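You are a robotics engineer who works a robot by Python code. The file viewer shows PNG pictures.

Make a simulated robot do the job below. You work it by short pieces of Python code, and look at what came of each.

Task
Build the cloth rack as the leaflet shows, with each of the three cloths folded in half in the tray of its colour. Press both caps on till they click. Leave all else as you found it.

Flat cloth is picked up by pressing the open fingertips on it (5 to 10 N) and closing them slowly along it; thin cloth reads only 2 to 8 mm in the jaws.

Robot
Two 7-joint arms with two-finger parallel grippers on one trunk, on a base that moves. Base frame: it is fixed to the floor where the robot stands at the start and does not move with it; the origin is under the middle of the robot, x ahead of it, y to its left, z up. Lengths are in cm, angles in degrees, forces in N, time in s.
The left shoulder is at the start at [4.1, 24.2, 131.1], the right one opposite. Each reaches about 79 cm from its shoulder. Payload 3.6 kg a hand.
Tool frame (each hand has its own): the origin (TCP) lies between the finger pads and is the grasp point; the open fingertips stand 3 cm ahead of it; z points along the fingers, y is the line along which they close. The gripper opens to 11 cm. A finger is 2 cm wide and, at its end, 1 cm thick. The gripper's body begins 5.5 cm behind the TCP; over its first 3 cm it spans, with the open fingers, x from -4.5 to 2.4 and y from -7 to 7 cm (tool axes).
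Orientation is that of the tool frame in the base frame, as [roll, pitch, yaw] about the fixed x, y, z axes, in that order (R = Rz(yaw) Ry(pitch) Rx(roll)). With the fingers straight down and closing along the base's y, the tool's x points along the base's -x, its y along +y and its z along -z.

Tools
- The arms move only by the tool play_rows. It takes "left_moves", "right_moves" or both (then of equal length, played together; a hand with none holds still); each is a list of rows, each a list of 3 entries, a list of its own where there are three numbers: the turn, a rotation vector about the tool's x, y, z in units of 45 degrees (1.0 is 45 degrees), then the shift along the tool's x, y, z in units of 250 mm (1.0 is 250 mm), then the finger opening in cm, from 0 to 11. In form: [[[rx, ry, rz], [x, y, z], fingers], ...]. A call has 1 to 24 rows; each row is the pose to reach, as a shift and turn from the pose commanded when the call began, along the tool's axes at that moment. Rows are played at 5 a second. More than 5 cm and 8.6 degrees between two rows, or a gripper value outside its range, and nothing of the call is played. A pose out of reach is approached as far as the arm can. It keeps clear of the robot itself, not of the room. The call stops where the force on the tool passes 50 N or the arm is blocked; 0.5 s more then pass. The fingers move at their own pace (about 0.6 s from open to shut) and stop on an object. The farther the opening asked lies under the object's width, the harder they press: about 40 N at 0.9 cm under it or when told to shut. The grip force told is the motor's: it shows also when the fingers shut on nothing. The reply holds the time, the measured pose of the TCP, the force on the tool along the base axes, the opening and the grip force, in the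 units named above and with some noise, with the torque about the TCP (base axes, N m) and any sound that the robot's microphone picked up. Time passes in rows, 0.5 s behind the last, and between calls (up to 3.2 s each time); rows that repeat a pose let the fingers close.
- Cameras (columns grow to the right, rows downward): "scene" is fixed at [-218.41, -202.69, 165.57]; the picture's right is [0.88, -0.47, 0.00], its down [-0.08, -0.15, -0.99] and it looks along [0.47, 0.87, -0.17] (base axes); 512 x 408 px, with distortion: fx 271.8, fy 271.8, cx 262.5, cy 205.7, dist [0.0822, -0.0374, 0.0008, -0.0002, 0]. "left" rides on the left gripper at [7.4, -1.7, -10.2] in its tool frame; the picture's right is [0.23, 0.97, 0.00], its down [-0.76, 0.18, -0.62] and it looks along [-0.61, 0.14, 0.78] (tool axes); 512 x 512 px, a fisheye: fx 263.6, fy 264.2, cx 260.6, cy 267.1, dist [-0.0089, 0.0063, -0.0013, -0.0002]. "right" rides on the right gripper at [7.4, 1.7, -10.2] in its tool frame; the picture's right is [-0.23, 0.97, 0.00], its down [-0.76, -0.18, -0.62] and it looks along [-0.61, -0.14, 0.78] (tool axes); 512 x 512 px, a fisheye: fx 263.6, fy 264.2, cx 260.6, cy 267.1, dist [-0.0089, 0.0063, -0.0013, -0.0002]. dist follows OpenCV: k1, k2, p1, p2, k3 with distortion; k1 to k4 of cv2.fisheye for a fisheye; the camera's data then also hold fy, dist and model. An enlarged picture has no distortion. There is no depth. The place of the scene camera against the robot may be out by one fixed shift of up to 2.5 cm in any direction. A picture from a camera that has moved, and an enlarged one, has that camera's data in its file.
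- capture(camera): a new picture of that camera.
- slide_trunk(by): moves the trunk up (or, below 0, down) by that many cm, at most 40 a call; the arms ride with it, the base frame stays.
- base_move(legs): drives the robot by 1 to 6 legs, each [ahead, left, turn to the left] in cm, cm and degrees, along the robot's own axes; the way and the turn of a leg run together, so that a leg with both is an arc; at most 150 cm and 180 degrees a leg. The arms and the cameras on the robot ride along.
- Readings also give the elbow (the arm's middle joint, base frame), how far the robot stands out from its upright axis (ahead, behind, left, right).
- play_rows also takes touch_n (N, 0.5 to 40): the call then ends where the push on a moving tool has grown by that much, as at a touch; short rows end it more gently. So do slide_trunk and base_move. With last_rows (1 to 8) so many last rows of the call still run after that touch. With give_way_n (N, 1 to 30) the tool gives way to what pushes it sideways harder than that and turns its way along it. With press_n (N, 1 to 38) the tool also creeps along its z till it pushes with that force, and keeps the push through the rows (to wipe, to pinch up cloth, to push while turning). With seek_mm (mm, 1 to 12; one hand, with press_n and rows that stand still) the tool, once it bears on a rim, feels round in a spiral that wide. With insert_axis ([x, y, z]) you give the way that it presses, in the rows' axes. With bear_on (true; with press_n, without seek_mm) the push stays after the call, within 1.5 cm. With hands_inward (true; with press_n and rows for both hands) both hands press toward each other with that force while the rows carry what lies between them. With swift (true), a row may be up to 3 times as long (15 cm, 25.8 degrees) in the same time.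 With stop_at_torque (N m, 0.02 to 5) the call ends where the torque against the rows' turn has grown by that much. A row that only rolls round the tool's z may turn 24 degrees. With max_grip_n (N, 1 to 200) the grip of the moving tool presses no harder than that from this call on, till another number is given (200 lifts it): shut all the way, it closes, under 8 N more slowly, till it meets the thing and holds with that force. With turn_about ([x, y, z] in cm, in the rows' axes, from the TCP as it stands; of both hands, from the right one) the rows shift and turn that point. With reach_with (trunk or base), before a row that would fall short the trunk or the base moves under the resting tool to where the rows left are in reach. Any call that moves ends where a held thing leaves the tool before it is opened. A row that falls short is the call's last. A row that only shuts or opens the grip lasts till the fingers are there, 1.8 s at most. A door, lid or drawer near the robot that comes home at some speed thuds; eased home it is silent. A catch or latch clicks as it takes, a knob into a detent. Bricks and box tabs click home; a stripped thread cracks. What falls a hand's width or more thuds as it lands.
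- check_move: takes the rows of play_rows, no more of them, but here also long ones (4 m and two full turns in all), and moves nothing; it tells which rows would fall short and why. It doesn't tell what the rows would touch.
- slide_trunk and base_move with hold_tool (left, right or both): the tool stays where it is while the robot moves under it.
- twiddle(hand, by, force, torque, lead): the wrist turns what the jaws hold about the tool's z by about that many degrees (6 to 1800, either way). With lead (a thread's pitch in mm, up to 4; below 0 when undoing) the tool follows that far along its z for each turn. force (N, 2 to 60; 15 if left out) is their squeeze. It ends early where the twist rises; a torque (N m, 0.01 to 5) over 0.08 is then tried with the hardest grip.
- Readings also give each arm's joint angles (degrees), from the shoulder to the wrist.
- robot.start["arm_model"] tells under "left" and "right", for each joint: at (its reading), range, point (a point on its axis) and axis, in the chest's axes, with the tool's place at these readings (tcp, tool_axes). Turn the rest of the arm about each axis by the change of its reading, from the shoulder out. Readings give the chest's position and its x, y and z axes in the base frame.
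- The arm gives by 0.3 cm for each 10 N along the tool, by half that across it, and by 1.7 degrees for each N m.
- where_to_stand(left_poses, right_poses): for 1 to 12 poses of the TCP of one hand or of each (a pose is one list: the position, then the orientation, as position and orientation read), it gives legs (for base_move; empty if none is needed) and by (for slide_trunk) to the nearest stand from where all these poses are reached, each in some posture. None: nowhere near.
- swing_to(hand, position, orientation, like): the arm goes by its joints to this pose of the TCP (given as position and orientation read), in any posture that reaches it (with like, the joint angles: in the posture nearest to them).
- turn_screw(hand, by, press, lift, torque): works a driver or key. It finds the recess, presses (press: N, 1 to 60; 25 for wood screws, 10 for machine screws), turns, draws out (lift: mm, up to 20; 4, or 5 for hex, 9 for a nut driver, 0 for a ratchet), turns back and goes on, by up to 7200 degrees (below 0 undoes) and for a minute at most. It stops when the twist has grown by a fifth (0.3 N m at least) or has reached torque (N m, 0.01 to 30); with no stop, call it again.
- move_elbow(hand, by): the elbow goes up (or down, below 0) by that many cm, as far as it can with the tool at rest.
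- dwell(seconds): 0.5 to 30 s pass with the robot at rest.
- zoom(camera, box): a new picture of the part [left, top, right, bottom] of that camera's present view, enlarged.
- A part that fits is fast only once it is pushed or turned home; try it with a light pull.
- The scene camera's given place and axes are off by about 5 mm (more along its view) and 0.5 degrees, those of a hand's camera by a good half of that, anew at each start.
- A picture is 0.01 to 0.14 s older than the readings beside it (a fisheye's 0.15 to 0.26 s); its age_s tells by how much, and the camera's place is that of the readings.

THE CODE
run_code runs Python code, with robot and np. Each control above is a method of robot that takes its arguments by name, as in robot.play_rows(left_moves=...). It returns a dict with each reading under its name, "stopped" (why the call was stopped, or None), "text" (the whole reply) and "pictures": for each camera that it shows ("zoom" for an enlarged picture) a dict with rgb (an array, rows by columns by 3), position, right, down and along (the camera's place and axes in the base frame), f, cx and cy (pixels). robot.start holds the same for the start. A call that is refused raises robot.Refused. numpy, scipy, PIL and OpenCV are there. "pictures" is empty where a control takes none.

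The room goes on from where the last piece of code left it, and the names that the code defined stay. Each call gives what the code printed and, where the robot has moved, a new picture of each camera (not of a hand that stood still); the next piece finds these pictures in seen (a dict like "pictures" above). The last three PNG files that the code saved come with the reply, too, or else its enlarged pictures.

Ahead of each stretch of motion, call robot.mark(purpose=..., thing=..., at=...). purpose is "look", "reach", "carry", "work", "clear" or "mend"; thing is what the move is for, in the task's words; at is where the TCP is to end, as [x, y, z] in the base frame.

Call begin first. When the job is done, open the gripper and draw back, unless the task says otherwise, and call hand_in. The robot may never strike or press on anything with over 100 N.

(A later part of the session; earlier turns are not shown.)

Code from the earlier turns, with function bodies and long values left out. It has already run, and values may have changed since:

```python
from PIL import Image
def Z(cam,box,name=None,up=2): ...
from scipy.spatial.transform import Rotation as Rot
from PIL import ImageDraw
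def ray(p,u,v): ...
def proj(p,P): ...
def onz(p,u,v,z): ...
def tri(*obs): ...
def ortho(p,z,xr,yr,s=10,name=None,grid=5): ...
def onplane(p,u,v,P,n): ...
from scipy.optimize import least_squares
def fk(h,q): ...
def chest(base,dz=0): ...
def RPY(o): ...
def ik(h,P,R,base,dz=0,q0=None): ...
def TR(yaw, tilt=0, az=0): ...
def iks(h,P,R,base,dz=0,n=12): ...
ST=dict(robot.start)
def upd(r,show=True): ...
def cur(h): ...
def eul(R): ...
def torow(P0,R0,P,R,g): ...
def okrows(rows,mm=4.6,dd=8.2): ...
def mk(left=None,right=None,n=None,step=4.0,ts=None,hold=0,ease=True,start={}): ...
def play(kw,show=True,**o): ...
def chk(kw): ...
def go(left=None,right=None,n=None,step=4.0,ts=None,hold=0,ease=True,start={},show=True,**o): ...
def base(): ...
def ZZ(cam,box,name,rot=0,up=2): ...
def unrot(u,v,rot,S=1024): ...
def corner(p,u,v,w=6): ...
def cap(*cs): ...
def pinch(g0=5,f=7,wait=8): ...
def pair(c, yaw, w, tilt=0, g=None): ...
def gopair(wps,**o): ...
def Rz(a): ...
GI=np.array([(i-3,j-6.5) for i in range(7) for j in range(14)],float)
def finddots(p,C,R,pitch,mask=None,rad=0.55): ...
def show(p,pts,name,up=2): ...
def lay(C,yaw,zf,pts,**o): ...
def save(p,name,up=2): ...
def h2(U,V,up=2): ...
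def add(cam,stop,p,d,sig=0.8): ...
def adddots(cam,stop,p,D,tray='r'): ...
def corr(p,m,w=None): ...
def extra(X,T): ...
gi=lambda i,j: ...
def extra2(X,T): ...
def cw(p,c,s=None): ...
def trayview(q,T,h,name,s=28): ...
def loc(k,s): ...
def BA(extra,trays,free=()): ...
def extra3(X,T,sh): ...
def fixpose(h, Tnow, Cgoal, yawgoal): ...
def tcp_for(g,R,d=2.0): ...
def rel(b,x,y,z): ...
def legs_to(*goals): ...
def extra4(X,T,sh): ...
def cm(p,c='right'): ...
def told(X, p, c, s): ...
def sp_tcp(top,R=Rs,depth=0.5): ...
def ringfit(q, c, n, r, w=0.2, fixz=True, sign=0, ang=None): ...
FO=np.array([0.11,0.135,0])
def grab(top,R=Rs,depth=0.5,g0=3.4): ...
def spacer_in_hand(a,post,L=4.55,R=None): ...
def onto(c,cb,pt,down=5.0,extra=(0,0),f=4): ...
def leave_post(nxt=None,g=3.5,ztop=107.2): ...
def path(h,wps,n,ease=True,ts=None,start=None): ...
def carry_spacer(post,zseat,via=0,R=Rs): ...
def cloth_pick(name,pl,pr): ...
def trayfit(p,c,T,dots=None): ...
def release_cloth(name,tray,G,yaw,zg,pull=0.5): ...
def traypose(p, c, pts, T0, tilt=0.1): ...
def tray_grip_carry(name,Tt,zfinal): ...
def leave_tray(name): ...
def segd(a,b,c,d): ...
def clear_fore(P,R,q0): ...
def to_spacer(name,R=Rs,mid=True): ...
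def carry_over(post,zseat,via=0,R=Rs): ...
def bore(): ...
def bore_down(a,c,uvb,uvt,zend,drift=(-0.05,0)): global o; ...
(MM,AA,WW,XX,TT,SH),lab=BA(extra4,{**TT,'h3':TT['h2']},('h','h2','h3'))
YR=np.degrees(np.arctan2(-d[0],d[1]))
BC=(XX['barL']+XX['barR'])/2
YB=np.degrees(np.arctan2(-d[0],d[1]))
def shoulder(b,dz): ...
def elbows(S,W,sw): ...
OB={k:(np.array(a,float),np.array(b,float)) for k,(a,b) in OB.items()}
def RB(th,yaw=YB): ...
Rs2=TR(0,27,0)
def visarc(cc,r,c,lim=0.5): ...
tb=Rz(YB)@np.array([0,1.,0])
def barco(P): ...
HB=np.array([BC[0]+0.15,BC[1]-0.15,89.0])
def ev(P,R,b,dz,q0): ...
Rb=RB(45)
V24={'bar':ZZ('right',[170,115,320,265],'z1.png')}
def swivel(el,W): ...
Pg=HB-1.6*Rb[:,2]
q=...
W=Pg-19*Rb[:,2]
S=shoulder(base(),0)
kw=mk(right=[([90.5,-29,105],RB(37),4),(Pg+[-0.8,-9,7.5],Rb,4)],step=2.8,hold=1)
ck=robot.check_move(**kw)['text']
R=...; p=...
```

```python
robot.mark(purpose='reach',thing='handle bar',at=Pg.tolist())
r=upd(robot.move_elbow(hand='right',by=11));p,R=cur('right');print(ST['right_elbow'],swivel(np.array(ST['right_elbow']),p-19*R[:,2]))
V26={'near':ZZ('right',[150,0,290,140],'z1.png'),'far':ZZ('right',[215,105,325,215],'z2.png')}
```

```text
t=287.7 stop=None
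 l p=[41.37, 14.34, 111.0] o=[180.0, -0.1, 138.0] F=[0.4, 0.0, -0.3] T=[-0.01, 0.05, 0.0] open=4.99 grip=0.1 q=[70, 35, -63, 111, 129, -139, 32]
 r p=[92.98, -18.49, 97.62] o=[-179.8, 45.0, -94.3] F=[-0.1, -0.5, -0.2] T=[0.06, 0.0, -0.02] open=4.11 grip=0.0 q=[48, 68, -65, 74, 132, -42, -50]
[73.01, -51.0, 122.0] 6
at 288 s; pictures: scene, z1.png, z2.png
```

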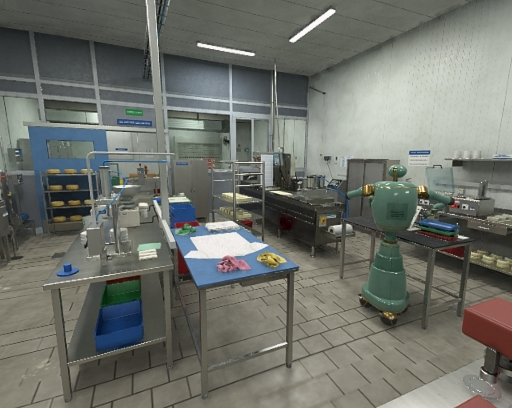

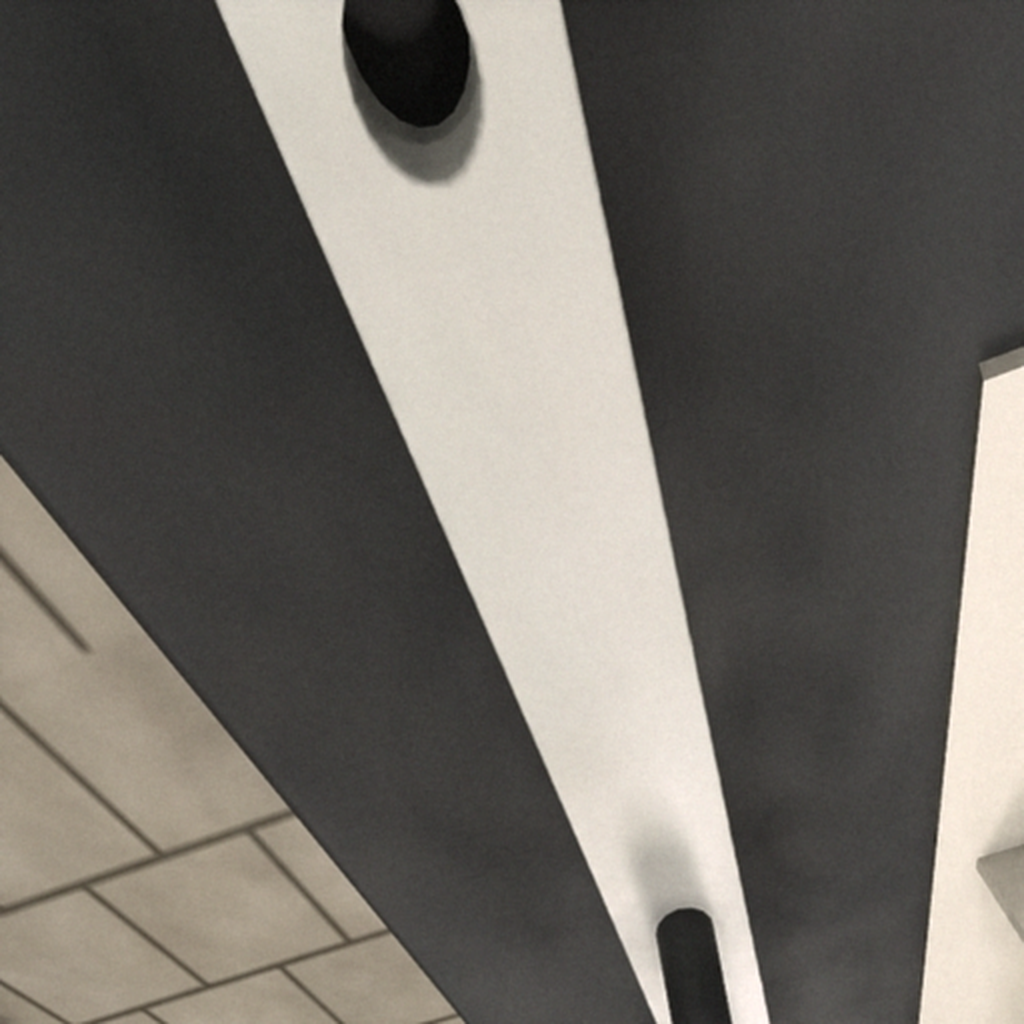

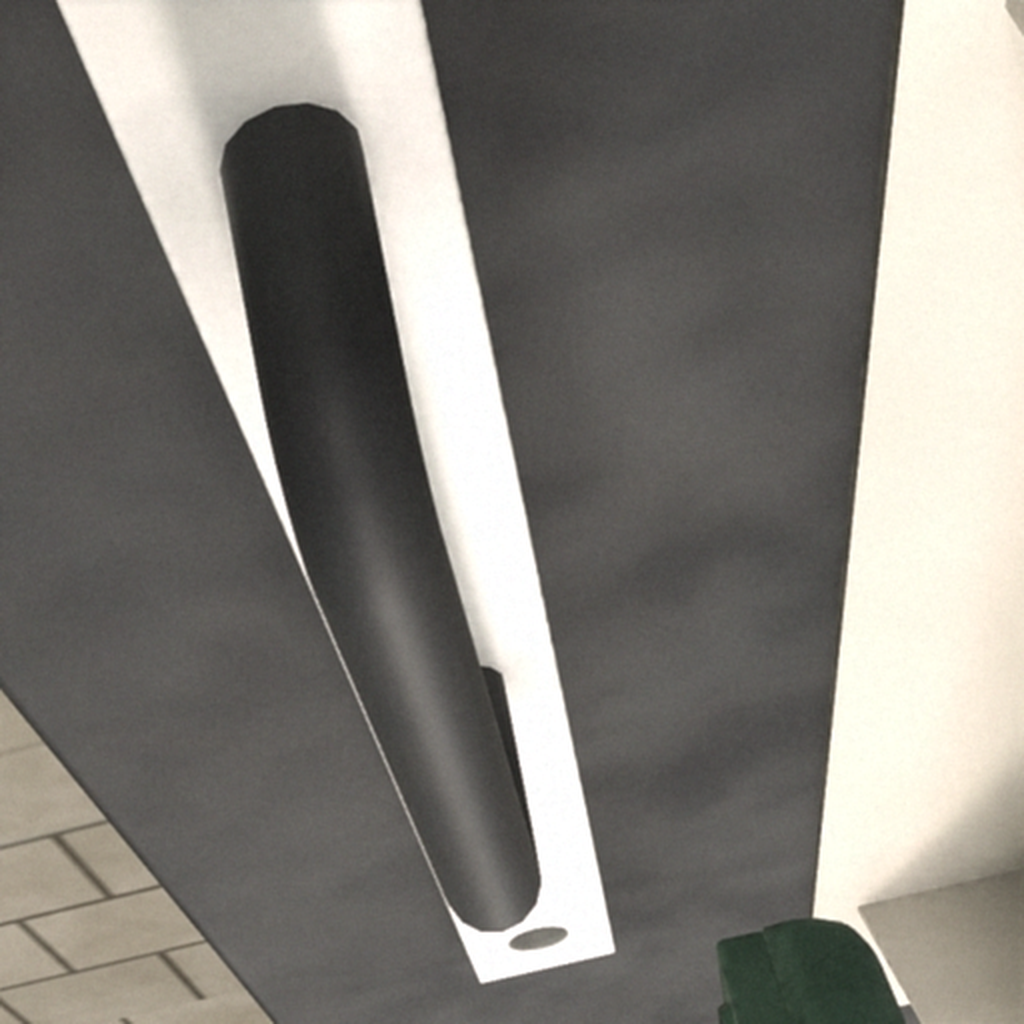

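```python
def barfit(obs,T0,pri=(0.5,0.5),W=1.5):
    # obs: (camera, kind, (U,V), data); kinds: pt (local point), edge (side sign), ring (centre y, radius)
    def f(x):
        R=RPY(x[3:6]);r=[]
        for q,kind,uv,dat in obs:
            u=np.array(h2(*uv))
            if kind=='pt': r+=list(proj(q,x[:3]+R@np.array(dat,float))-u)
            else:
                P=R.T@(onplane(q,*u,x[:3],R[:,2])-x[:3]);sc=q['f']/np.linalg.norm(x[:3]+R@P-q['position'])
                r.append(sc*((P[0]-dat*W) if kind=='edge' else (np.hypot(P[0],P[1]-dat[0])-dat[1])))
        return np.r_[r,(x[3:5]-T0[3:5])/np.array(pri)*0.6]
    s=least_squares(f,np.array(T0,float));return s.x,s.fun
qn=cm(V26['near']);qf=cm(V26['far']);HS=16.87
obs=[(qf,'pt',(538,938),(0,HS,0)),(qf,'pt',(482,983),(1.5,18.77,0)),(qf,'pt',(615,952),(-1.5,18.77,0)),
 (qn,'edge',(216,3),1),(qn,'edge',(420,479),1),(qn,'edge',(654,1018),1),(qn,'edge',(560,3),-1),(qn,'edge',(657,480),-1),(qn,'edge',(769,1018),-1),
 (qn,'ring',(435,184),(-HS,0.6)),(qn,'ring',(483,110),(-HS,0.6)),(qn,'ring',(343,45),(-HS,0.6)),(qn,'ring',(385,158),(-HS,0.6))]
TB,e=barfit(obs,np.array([BC[0],BC[1],85.1,-0.5,-0.4,YB]));print(TB,e.round(1))
RBm=RPY(TB[3:]);lc=lambda P:(RBm.T@(P-TB[:3])).round(2)
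print('foot front',lc(onplane(qf,*h2(292,104),TB[:3],RBm[:,2])),'sides',lc(onplane(qf,*h2(221,168),TB[:3],RBm[:,2])),lc(onplane(qf,*h2(360,138),TB[:3],RBm[:,2])))
for h in(3.6,3.9,4.2): print(h,[lc(onplane(qf,*h2(*uv),TB[:3]+h*RBm[:,2],RBm[:,2])) for uv in((330,630),(472,640),(400,800),(518,790),(497,931))])
q24=cm(V24['bar']);print('V24',onz(q24,*h2(404.5,279),TB[2]),onz(q24,*h2(677,917),TB[2]),'thickness',onplane(q24,*h2(304,200),onz(q24,*h2(305,230),TB[2]),tb)[2]-TB[2])
```

```text
[93.97 -8.34 85.24 -0.37 -0.57 -4.22] [ 0.3  0.2 -0.6 -0.3  0.3  0.1 -0.4  0.1  0.1  0.   0.3 -0.2 -0.3  0.7
  0.6  0.3  0.2 -0.2]
foot front [-0.16 -6.24  0.  ] sides [ 0.67 -5.74  0.  ] [-0.68 -5.61 -0.  ]
3.6 [array([ 0.68, -3.55,  3.6 ]), array([-0.71, -2.63,  3.6 ]), array([0.72, 0.85, 3.6 ]), array([-0.74,  1.38,  3.6 ]), array([0.15, 6.16, 3.6 ])]
3.9 [array([ 0.61, -4.09,  3.9 ]), array([-0.74, -3.19,  3.9 ]), array([0.65, 0.18, 3.9 ]), array([-0.77,  0.7 ,  3.9 ]), array([0.1 , 5.35, 3.9 ])]
4.2 [array([ 0.55, -4.62,  4.2 ]), array([-0.76, -3.76,  4.2 ]), array([ 0.59, -0.48,  4.2 ]), array([-0.8 ,  0.02,  4.2 ]), array([0.05, 4.53, 4.2 ])]
V24 [ 92.47 -24.62  85.24] [94.44  8.61 85.24] thickness -0.8603059674332485
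at 288 s; pictures: none, as the robot has not moved
```

```python
Rb=RB(45,-4.22);Gh=TB[:3]+RBm@np.array([0,0,3.7]);Pg=Gh-1.6*Rb[:,2]-Rb@FO;print(Pg)
robot.mark(purpose='reach',thing='handle bar',at=Pg.tolist())
kw=mk(right=[(Pg+[-0.25,-3.3,3.3],Rb,3.6),(Pg,Rb,3.4)],step=1.8);ck=robot.check_move(**kw)['text'];print(len(kw['right_moves']),ck)
if 'every row' in ck:
    r=play(kw);p,R=cur('right');print(ST['right_elbow'])
    if r['stopped'] is None and np.linalg.norm(r['right_force'])<2.5:
        r=play(dict(right_moves=[[[0,0,0],[0,0,0],g] for g in(2.0,0,0)]))
        V27={'g':ZZ('right',[160,0,360,260],'z1.png')}
```

```text
[93.99 -9.37 90.15]
10 every row is in reach
t=289.9 stop=None
 l p=[41.36, 14.34, 111.01] o=[180.0, -0.1, 138.0] F=[0.5, -0.1, -0.2] T=[0.02, 0.07, 0.0] open=4.99 grip=0.1 q=[70, 35, -63, 111, 129, -139, 32]
 r p=[93.86, -9.33, 90.15] o=[179.6, 45.0, -94.5] F=[0.0, -0.3, -0.1] T=[0.03, 0.0, -0.01] open=3.52 grip=0.0 q=[52, 43, -62, 44, 130, -47, -58]
  | right joints allow a turn about the tool's z of: [240.0, -120.0]
[72.31, -39.1, 115.72]
t=291.1 stop=None
 l p=[41.37, 14.34, 111.01] o=[180.0, -0.1, 138.0] F=[0.5, 0.0, -0.4] T=[0.01, 0.07, 0.0] open=4.99 grip=0.0 q=[70, 35, -63, 111, 129, -139, 32]
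 r p=[93.91, -9.35, 90.17] o=[179.5, 45.0, -94.5] F=[-0.4, -0.8, 0.5] T=[-0.17, 0.03, -0.01] open=1.3 grip=40.2 q=[52, 43, -62, 43, 130, -47, -58]
  | right joints allow a turn about the tool's z of: [240.0, -120.0]
at 291 s; pictures: scene, right, z1.png
```

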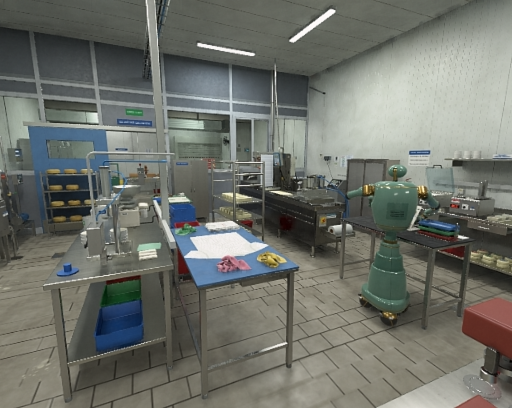

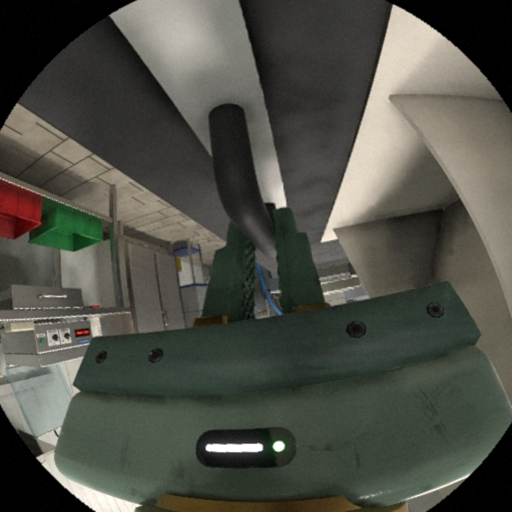

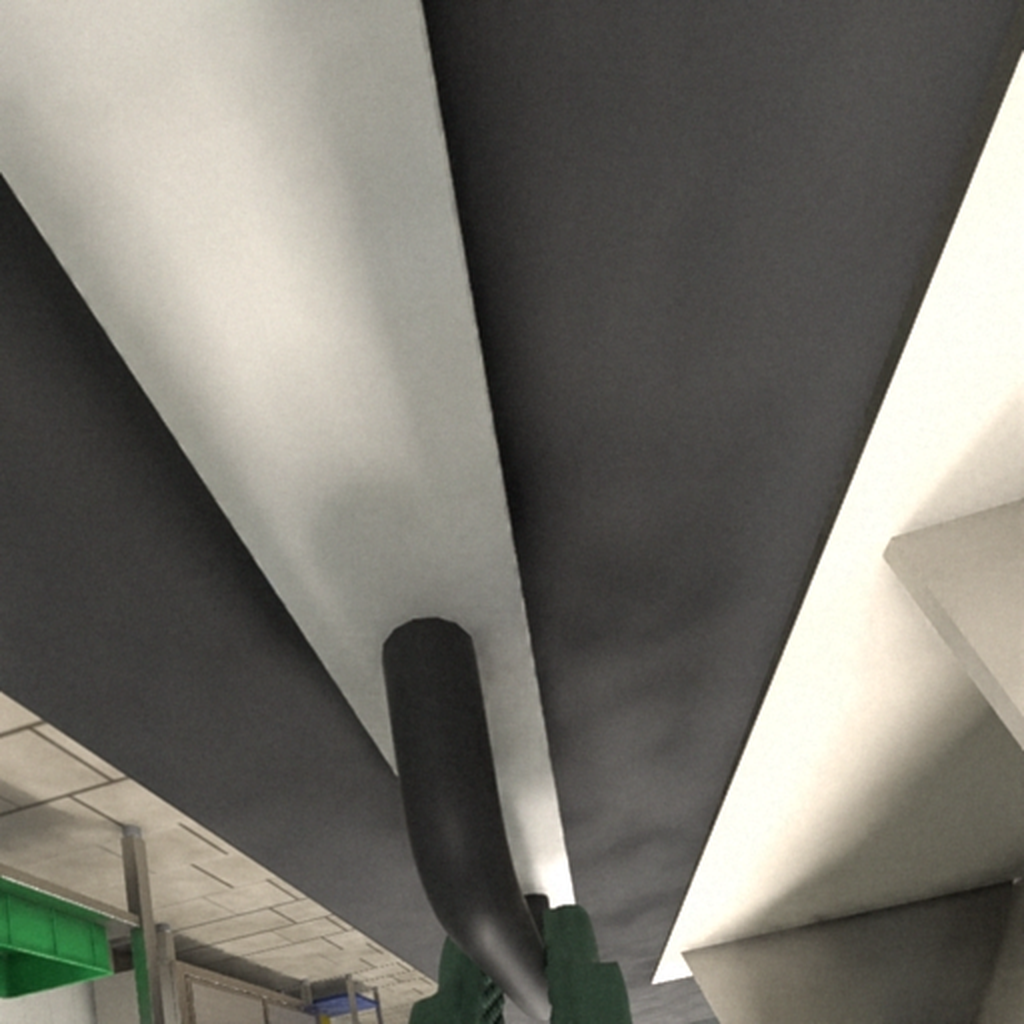

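```python
pg,Rg=cur('right');BAR_G=(pg.copy(),Rg.copy())
Rt=Rz(1.9)@Rg;Pt=np.array([72.35,-46.33,109.0])
robot.mark(purpose='carry',thing='handle bar',at=[72.35,-46.33,106.0])
kw=mk(right=[(pg+[0,-0.5,3.5],Rg),([93.3,-22,100.5],Rg),([91.5,-40,107],Rg),([88,-46,109.3],Rt),([80,-46.4,109.6],Rt),(Pt,Rt)],n=23,hold=1);print(okrows(kw['right_moves']));ck=robot.check_move(**kw)['text'];print(ck)
if 'every row' in ck:
    r=play(kw);print(ST['right_elbow'])
    V28={'g':ZZ('right',[160,0,360,260],'z1.png'),'all':cap('right')['right']}
    V28['sc']=ZZ('scene',[418,212,462,238],'z3.png')
```

```text
True
every row is in reach
t=296.2 stop=None
 l p=[41.36, 14.31, 111.03] o=[180.0, -0.1, 138.0] F=[0.0, 0.0, -0.1] T=[0.01, 0.0, 0.0] open=4.99 grip=0.0 q=[70, 35, -63, 111, 129, -139, 32]
 r p=[72.35, -46.44, 108.91] o=[179.5, 45.1, -92.4] F=[-0.1, -0.5, -1.3] T=[0.05, -0.01, -0.03] open=1.3 grip=39.8 q=[89, 139, -107, 122, 147, -63, -63]
  | right joints allow a turn about the tool's z of: [250.0, -130.0]
[47.18, -71.5, 132.1]
at 296 s; pictures: scene, right, z1.png, z3.png
```

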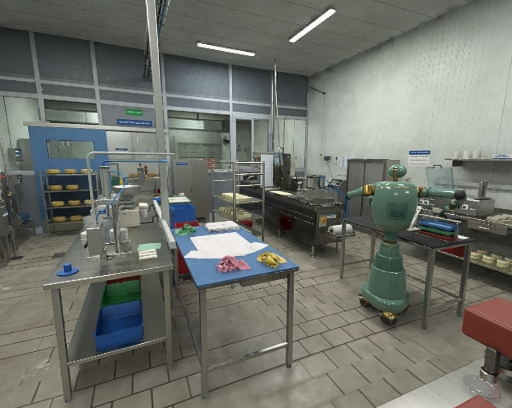

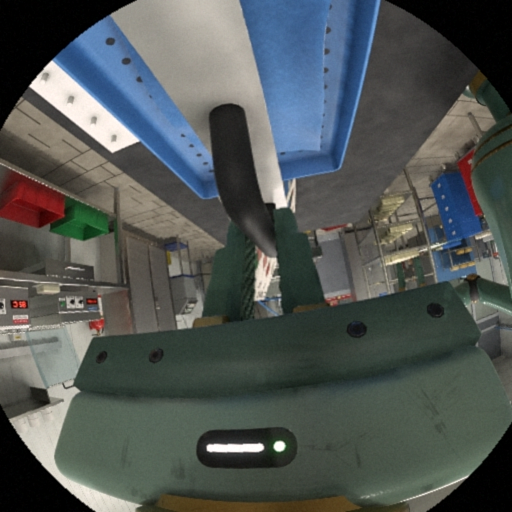

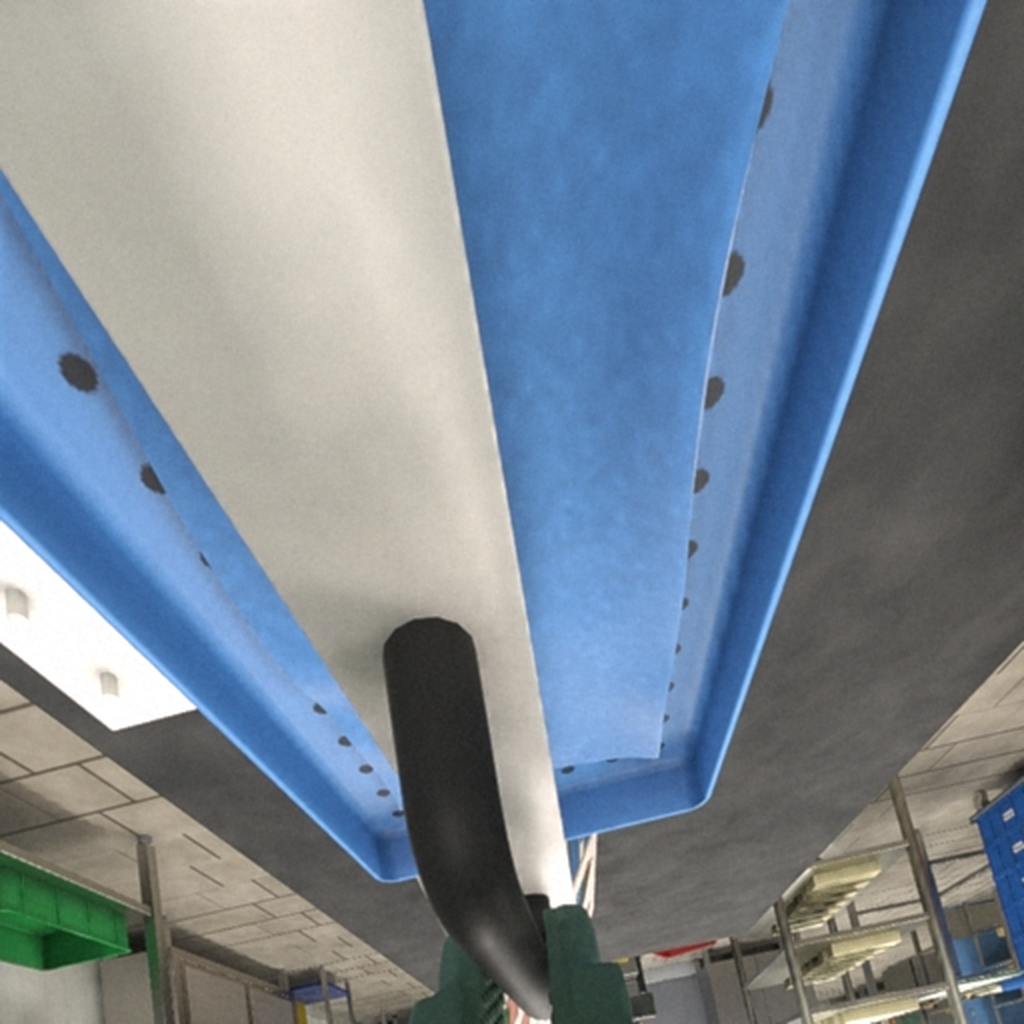

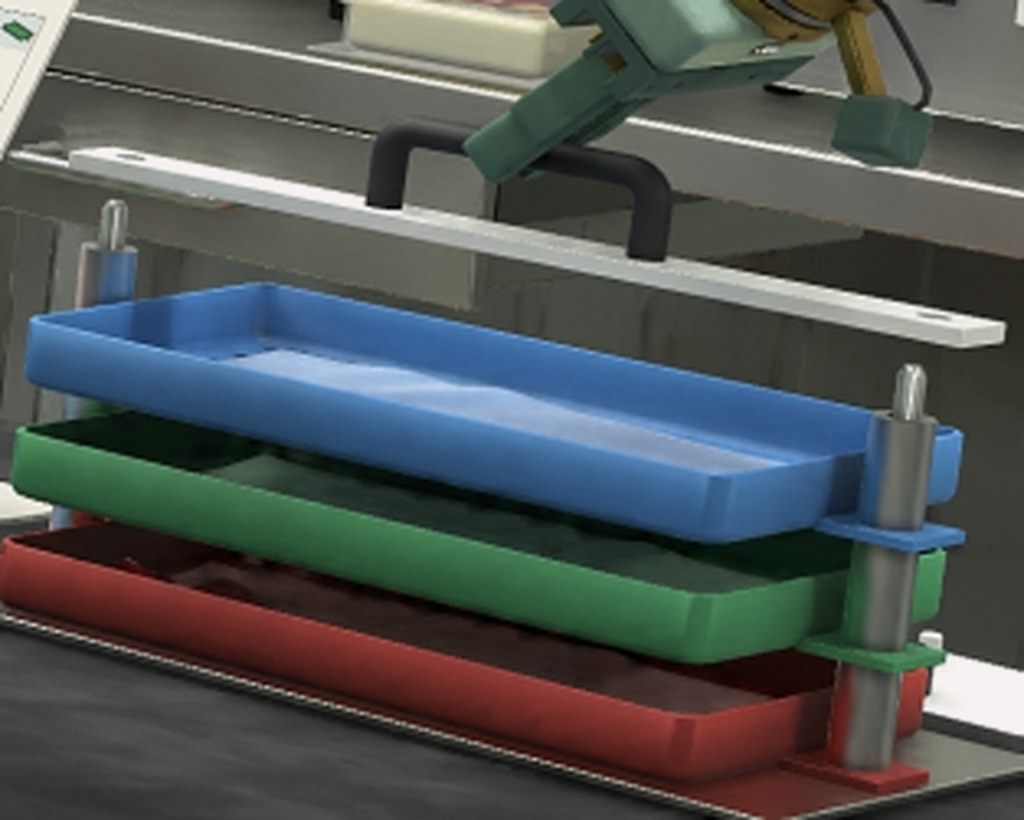

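```python
V28['far']=Z('right',[90,20,230,200]);V28['near']=Z('right',[265,0,385,185])
T0=np.array([72.35,-45.3,95.45,-0.5,-0.4,YR])
for i,k in enumerate(('far','near')):
    q=cm(V28[k]);P=T0[:3]+np.c_[GI*SH[:2],np.zeros(98)]@RPY(T0[3:]).T;uv=proj(q,P)
    im=Image.fromarray(V28[k]['rgb']).resize((1024,1024),Image.LANCZOS);d=ImageDraw.Draw(im)
    for j,(u,v) in enumerate(uv):
        if j<14 or j>=84 or j%14==13: d.text((u*2+1,v*2-4),'+%d'%j,fill=(255,255,0))
    im.save('z%d.png'%(i+1))
V28['scL']=Z('scene',[419,214,429,224]);V28['scR']=Z('scene',[452,221,462,231])
A=np.hstack([V28['scL']['rgb'],V28['scR']['rgb']]);Image.fromarray(A).save('z3.png');print(A.shape,V28['scL']['f'],V28['sc']['f'])
```

```text
(410, 1024, 3) 4385.9 3367.3
at 296 s; pictures: z1.png, z2.png, z3.png
```

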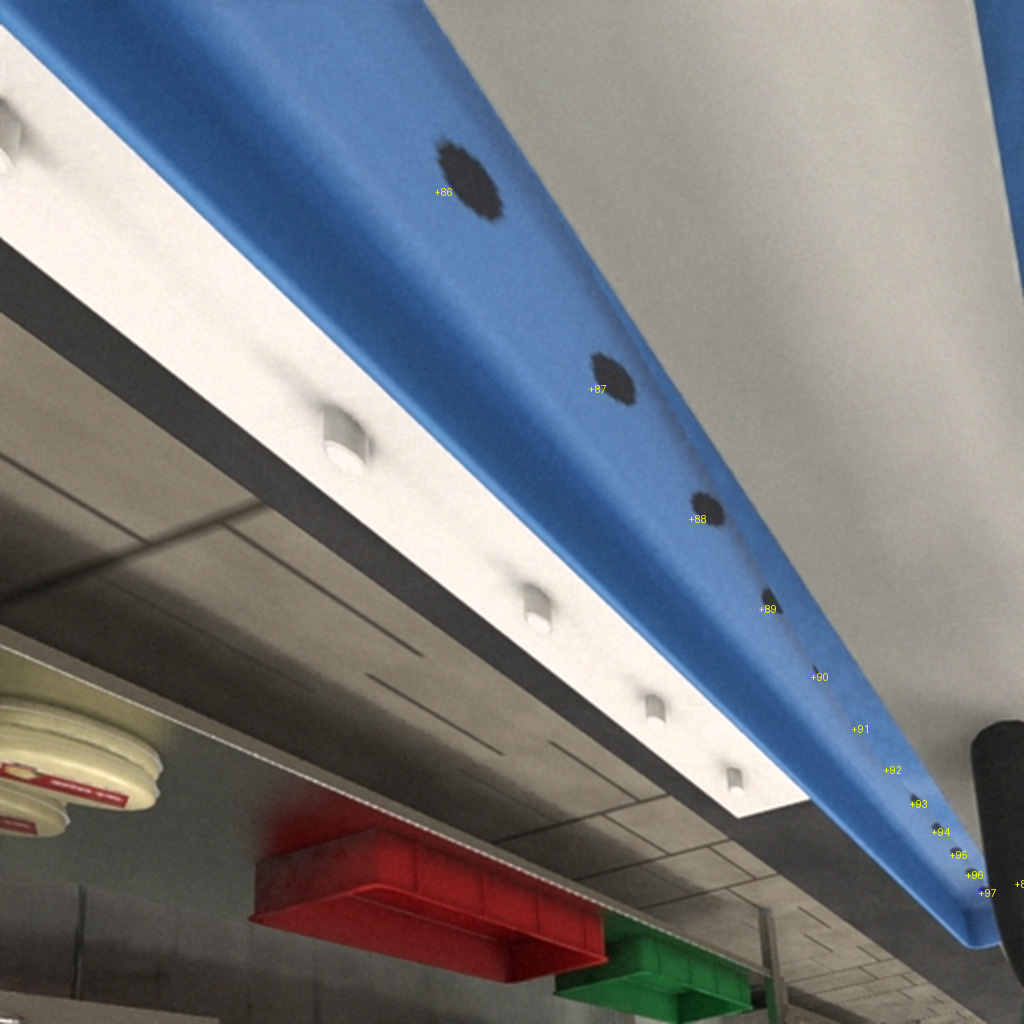

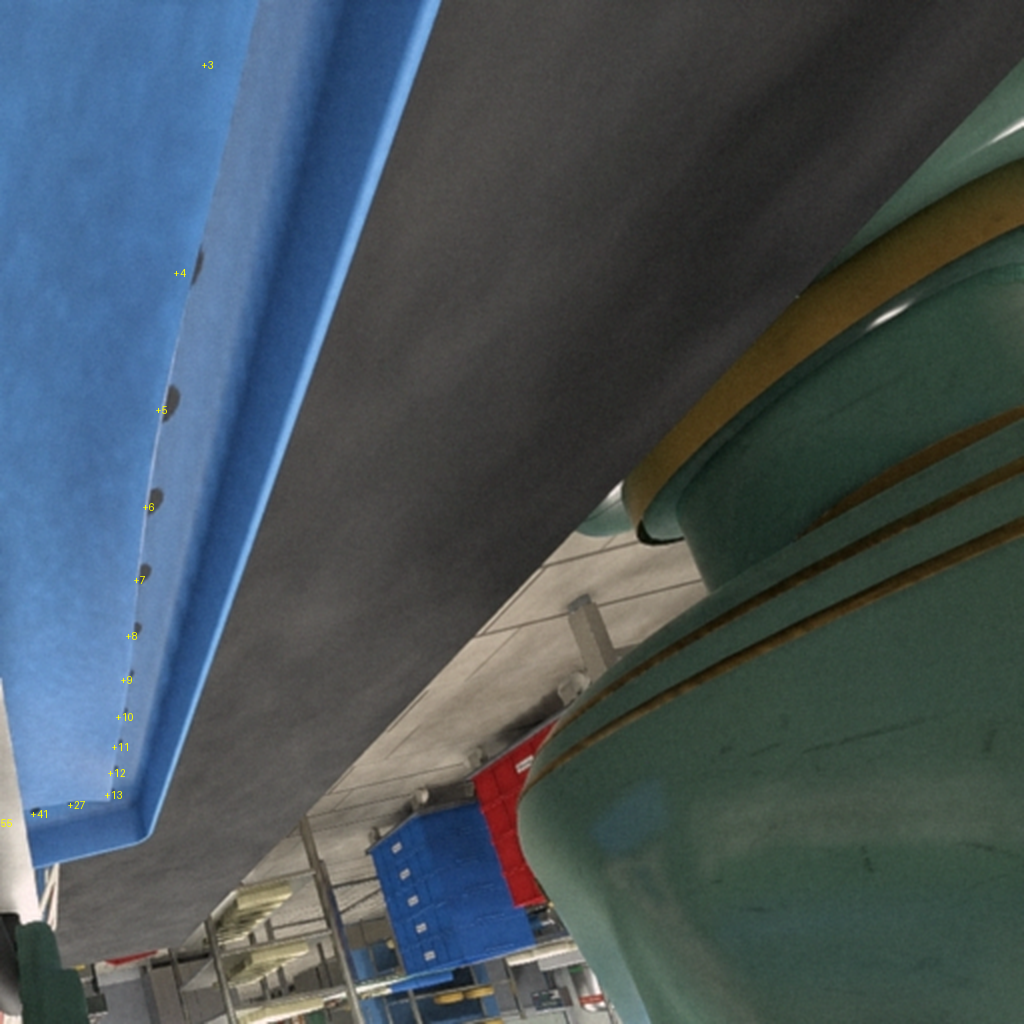

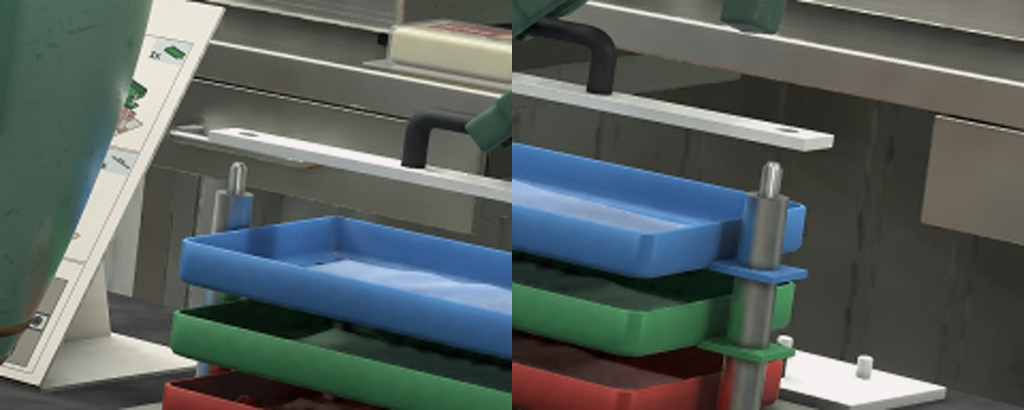

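```python
dd=[(V28['far'],{86:(470,181),87:(613,379),88:(708,509),95:(956,851),96:(971,873),97:(984,891)},1),(V28['g'],{88:(78,372),94:(344,741),95:(366,769),96:(383,793),97:(398,814),41:(569,769)},1),(V28['g'],{5:(727,274),6:(710,392),7:(696,481)},0.5)]
def f(x):
    r=[]
    for p,dct,w in dd:
        r+=list(w*(proj(cm(p),x[:3]+np.array([loc(k,SH) for k in dct])@RPY(x[3:]).T)-np.array([h2(*v) for v in dct.values()])).ravel())
    return np.r_[r,(x[3:5]-[-0.5,-0.4])*0.5]
s=least_squares(f,T0);TK=s.x;print('tray',TK,np.abs(s.fun).max())
p,R=cur('right');D=R@BAR_G[1].T
Tb0=np.r_[p+D@(TB[:3]-BAR_G[0]),eul(D@RBm)];print('bar by carry',Tb0)
qg=cm(V28['g'])
obs=[(qg,'edge',uv,1) for uv in((1,172),(200,468),(384,757))]+[(qg,'edge',uv,-1) for uv in((425,2),(490,400),(572,900))]+[(qg,'ring',uv,(-5.6,0.68)) for uv in((431,618),(383,655),(475,648))]
Tb1,e=barfit(obs,Tb0,(0.3,0.3));print('bar by picture',Tb1,e.round(1))
for T in(Tb0,Tb1):
    print([ (T[:3]+RPY(T[3:])@np.array([0,sg*HS,0])-(TK[:3]+RPY(TK[3:])@np.array([0,sg*HS,6.85]))).round(2) for sg in(1,-1)])
sc=V28['sc']
for nm,tip,hole,P in(('L',(115,201),(131,156.5),XX['pL']),('R',(911,366),(933,317),XX['pR'])):
    nn=np.r_[(P-sc['position'])[:2],0];nn/=np.linalg.norm(nn);tt=np.array([nn[1],-nn[0],0])
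    dv=onplane(sc,*h2(*hole),P,nn)-onplane(sc,*h2(*tip),P,nn);print(nm,'across',round(dv@tt,2),'up',round(dv[2],2),tt)
```

```text
tray [ 71.99 -45.1   95.18   0.15  -0.6   -2.49] 0.7688101292608849
bar by carry [ 72.37 -45.42 103.99  -0.27  -0.57  -2.12]
bar by picture [ 72.33 -45.35 103.93  -0.32  -0.55  -2.54] [ 0.7 -1.1  0.1 -0.1  0.   0.1 -0.1  0.4  0.2 -0.1  0. ]
[array([ 0.35, -0.3 ,  1.83]), array([ 0.56, -0.3 ,  2.08])]
[array([ 0.43, -0.23,  1.77]), array([ 0.4 , -0.23,  2.04])]
L across 0.44 up 2.06 [ 0.51 -0.86  0.  ]
R across 0.52 up 2.08 [ 0.44 -0.9   0.  ]
at 296 s; pictures: none, as the robot has not moved
```

```python
p,R=cur('right');P1_=p+[-0.45,0.28,-0.5]
r=go(right=[(P1_,R),(P1_-[0,0,3.5],R)],n=12,ts=[0,0.3,1],ease=False,touch_n=4)
a3=ZZ('scene',[418,212,462,238],'z3.png')
```

```text
t=298.6 stop=stopped in row 10 (right hand): the force on the tool changed by as much as was asked; the commanded pose now lies on the row's line, as far along as the tool got
 l p=[41.34, 14.32, 111.02] o=[180.0, -0.1, 138.0] F=[0.1, -0.1, -0.3] T=[0.02, 0.01, -0.01] open=4.99 grip=0.0 q=[70, 35, -63, 111, 129, -139, 32]
 r p=[71.88, -46.15, 107.24] o=[179.9, 45.5, -92.1] F=[0.0, -0.4, -1.4] T=[0.04, 0.0, -0.03] open=1.3 grip=40.1 q=[90, 139, -111, 122, 145, -60, -65]
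  | right joints allow a turn about the tool's z of: [260.0, -130.0]
  | stopped in row 10 (right hand): the force on the tool changed by as much as was asked; the commanded pose now lies on the row's line, as far along as the tool got
at 299 s; pictures: scene, right, z3.png
```

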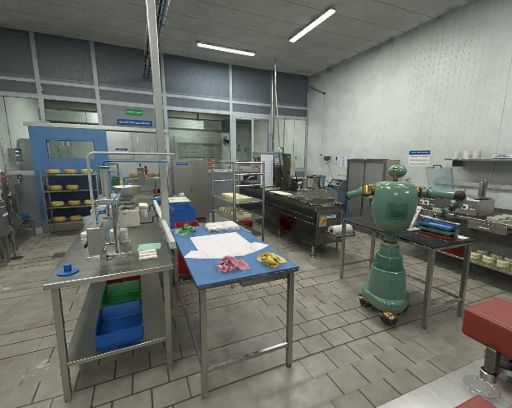

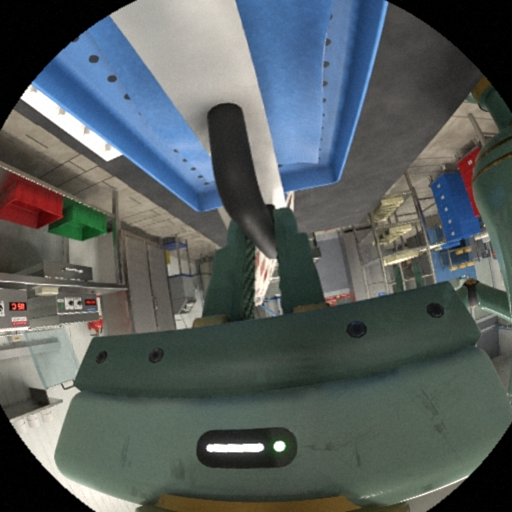

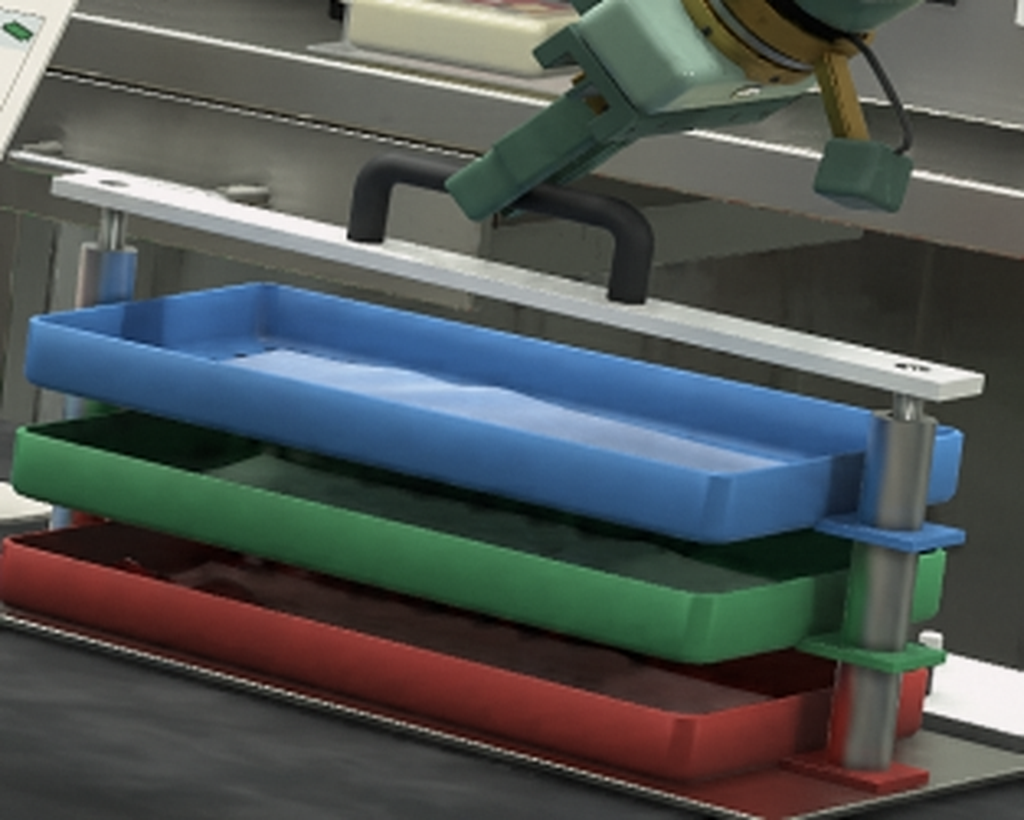

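```python
V29={'g':ZZ('right',[160,0,360,260],'z1.png'),'far':ZZ('right',[70,30,230,215],'z2.png')}
V29['scL']=Z('scene',[416,214,430,224])
im=Image.fromarray(V29['scL']['rgb']);print(im.size)
uvL=proj(V29['scL'],ray(sc,*h2(115,201))[0]+300*ray(sc,*h2(115,201))[1]);print(uvL)
u0,v0=int(uvL[0])-48,int(uvL[1])-40
im.crop((u0,v0,u0+96,v0+80)).resize((960,800),Image.LANCZOS).save('z3.png');print(uvL-[u0,v0])
```

```text
(512, 410)
[253.19 162.57]
[48.19 40.57]
at 299 s; pictures: z1.png, z2.png, z3.png
```

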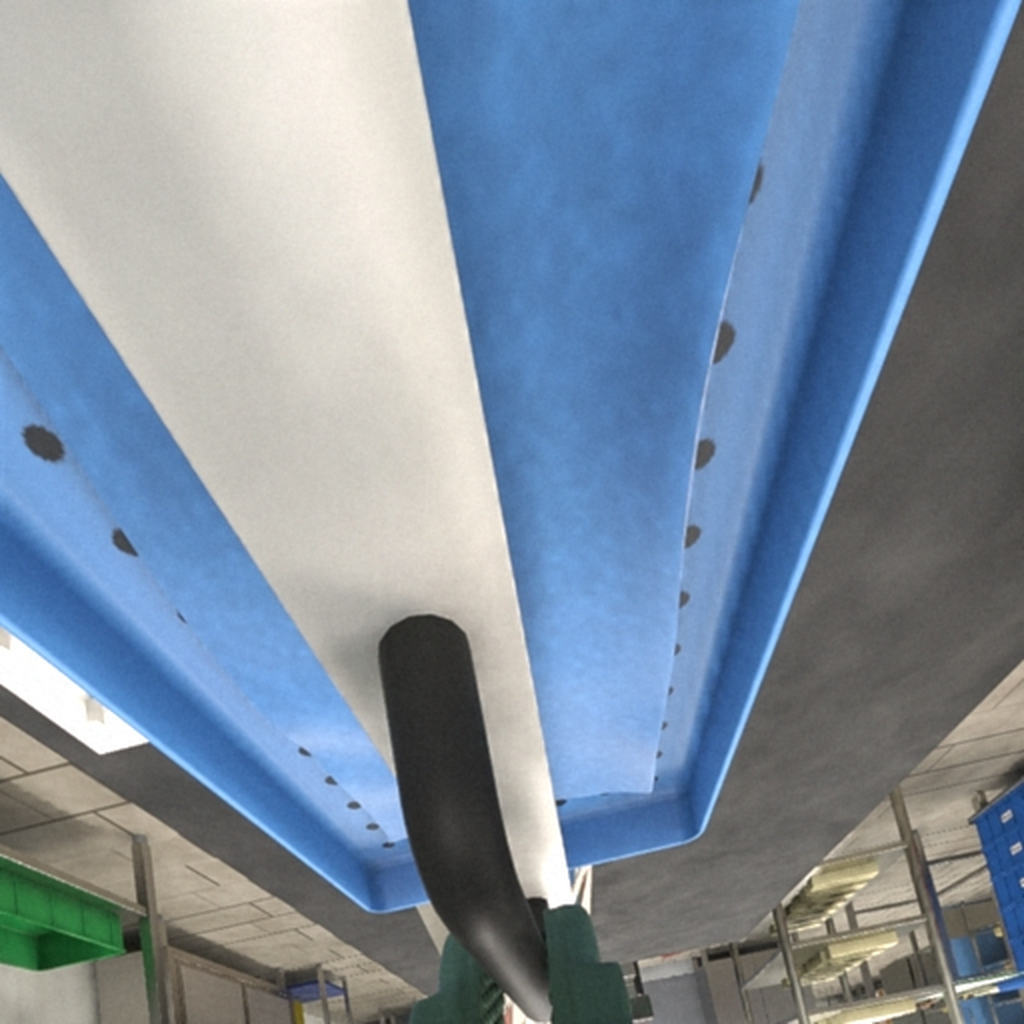

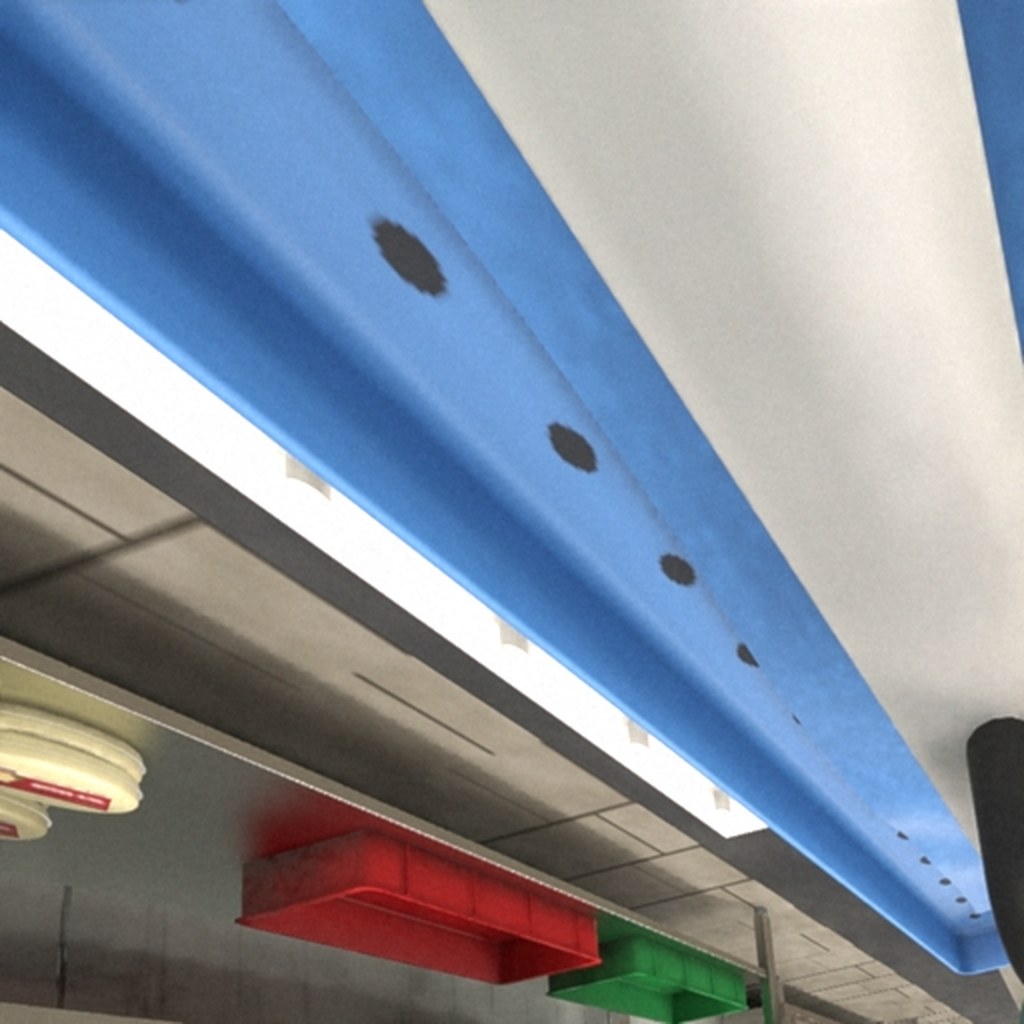

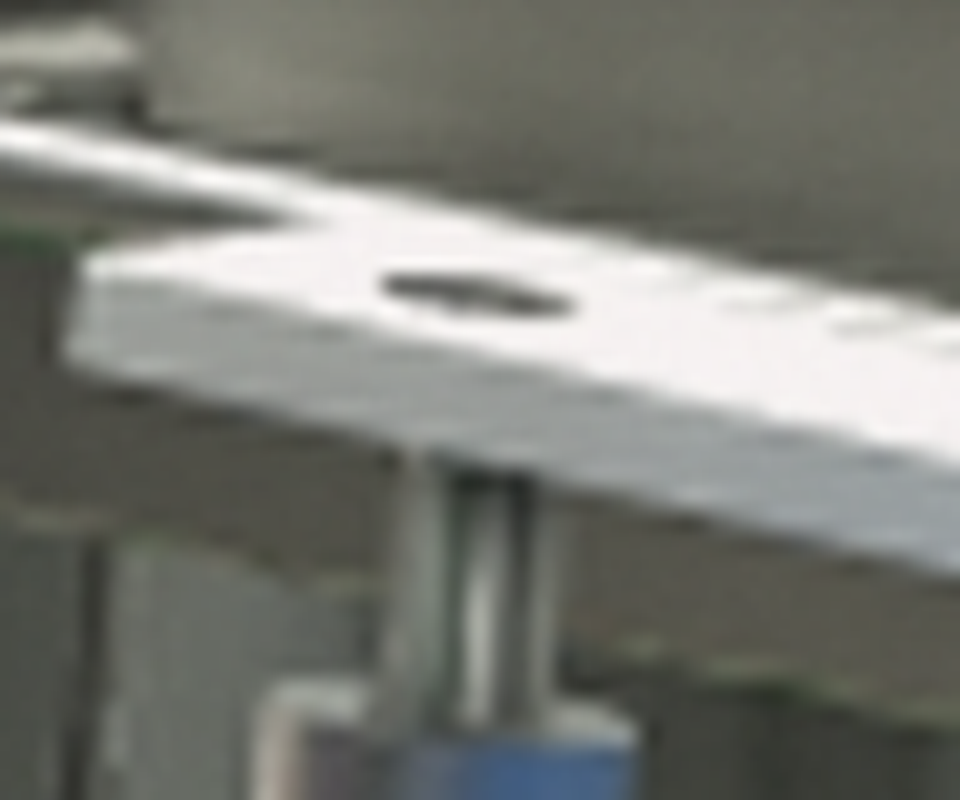

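```python
dd=[(V29['far'],{86:(409,257),87:(573,447),88:(678,569),95:(945,882),96:(961,900),97:(974,916)},1),(V29['g'],{88:(44,442),94:(330,780),95:(353,805),96:(372,827),97:(388,845),41:(560,802)},1),(V29['g'],{5:(716,343),6:(699,454),7:(686,537)},0.5)]
s=least_squares(f,TK);TK2=s.x;print('tray',TK2,np.abs(s.fun).max())
p,R=cur('right');D=R@BAR_G[1].T
Tb0=np.r_[p+D@(TB[:3]-BAR_G[0]),eul(D@RBm)];Tb0[3]+=1.2
qg=cm(V29['g'])
obs=[(qg,'edge',uv,1) for uv in((1,174),(200,472),(384,765))]+[(qg,'edge',uv,-1) for uv in((409,2),(482,400),(571,900))]+[(qg,'ring',uv,(-5.6,0.68)) for uv in((426,615),(378,652),(469,645))]
Tb1,e=barfit(obs,Tb0,(0.3,0.5));print('bar',Tb0,Tb1,e.round(1))
print([ (Tb1[:3]+RPY(Tb1[3:])@np.array([0,sg*HS,0])-(TK2[:3]+RPY(TK2[3:])@np.array([0,sg*HS,6.85]))).round(2) for sg in(1,-1)])
```

```text
tray [ 72.19 -45.02  95.23   0.09  -0.68  -2.64] 0.9817605741454258
bar [ 71.92 -45.09 102.32   1.33  -0.86  -2.11] [ 71.94 -45.02 102.3    1.42  -0.82  -2.34] [ 0.5 -1.2  0.6  0.3 -0.3 -0.2 -0.1  0.3  0.1  0.2  0. ]
[array([-0.26,  0.01,  0.62]), array([-0.07,  0.01, -0.16])]
at 299 s; pictures: none, as the robot has not moved
```

```python
robot.mark(purpose='mend',thing='handle bar',at=[72.05,-46.15,105.8])
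p,R=cur('right');hR=Tb1[:3]+RPY(Tb1[3:])@np.array([0,-HS,0])
D1=Rz(-0.42);Pa=hR+[0.05,0,0.08]+D1@(p-hR);Ra=D1@R
cB=hR+[0.05,0,0.08]+D1@(Tb1[:3]-hR);D2=Rot.from_rotvec(np.radians(-1.3)*(Rz(-2.5)@[1,0,0])).as_matrix()
Pb=cB+D2@(Pa-cB);Rb2=D2@Ra
r=go(right=[(Pa,Ra),(Pb-[0,0,0.55],Rb2),(Pb-[0,0,2.2],Rb2)],n=10,ts=[0,0.3,0.55,1],ease=False,touch_n=4)
a3=ZZ('scene',[418,212,462,238],'z3.png')
```

```text
t=301.3 stop=stopped in row 10 (right hand): the force on the tool changed by as much as was asked; the commanded pose now lies on the row's line, as far along as the tool got
 l p=[41.34, 14.31, 111.02] o=[180.0, -0.1, 138.0] F=[0.0, 0.3, -0.1] T=[-0.03, 0.01, 0.0] open=4.99 grip=0.1 q=[70, 35, -63, 111, 129, -139, 32]
 r p=[72.11, -46.04, 105.51] o=[179.6, 44.0, -92.8] F=[0.0, -0.4, -0.3] T=[0.11, -0.02, -0.04] open=1.3 grip=40.0 q=[90, 137, -114, 121, 142, -57, -65]
  | right joints allow a turn about the tool's z of: [260.0, -130.0]
  | stopped in row 10 (right hand): the force on the tool changed by as much as was asked; the commanded pose now lies on the row's line, as far along as the tool got
at 301 s; pictures: scene, right, z3.png
```

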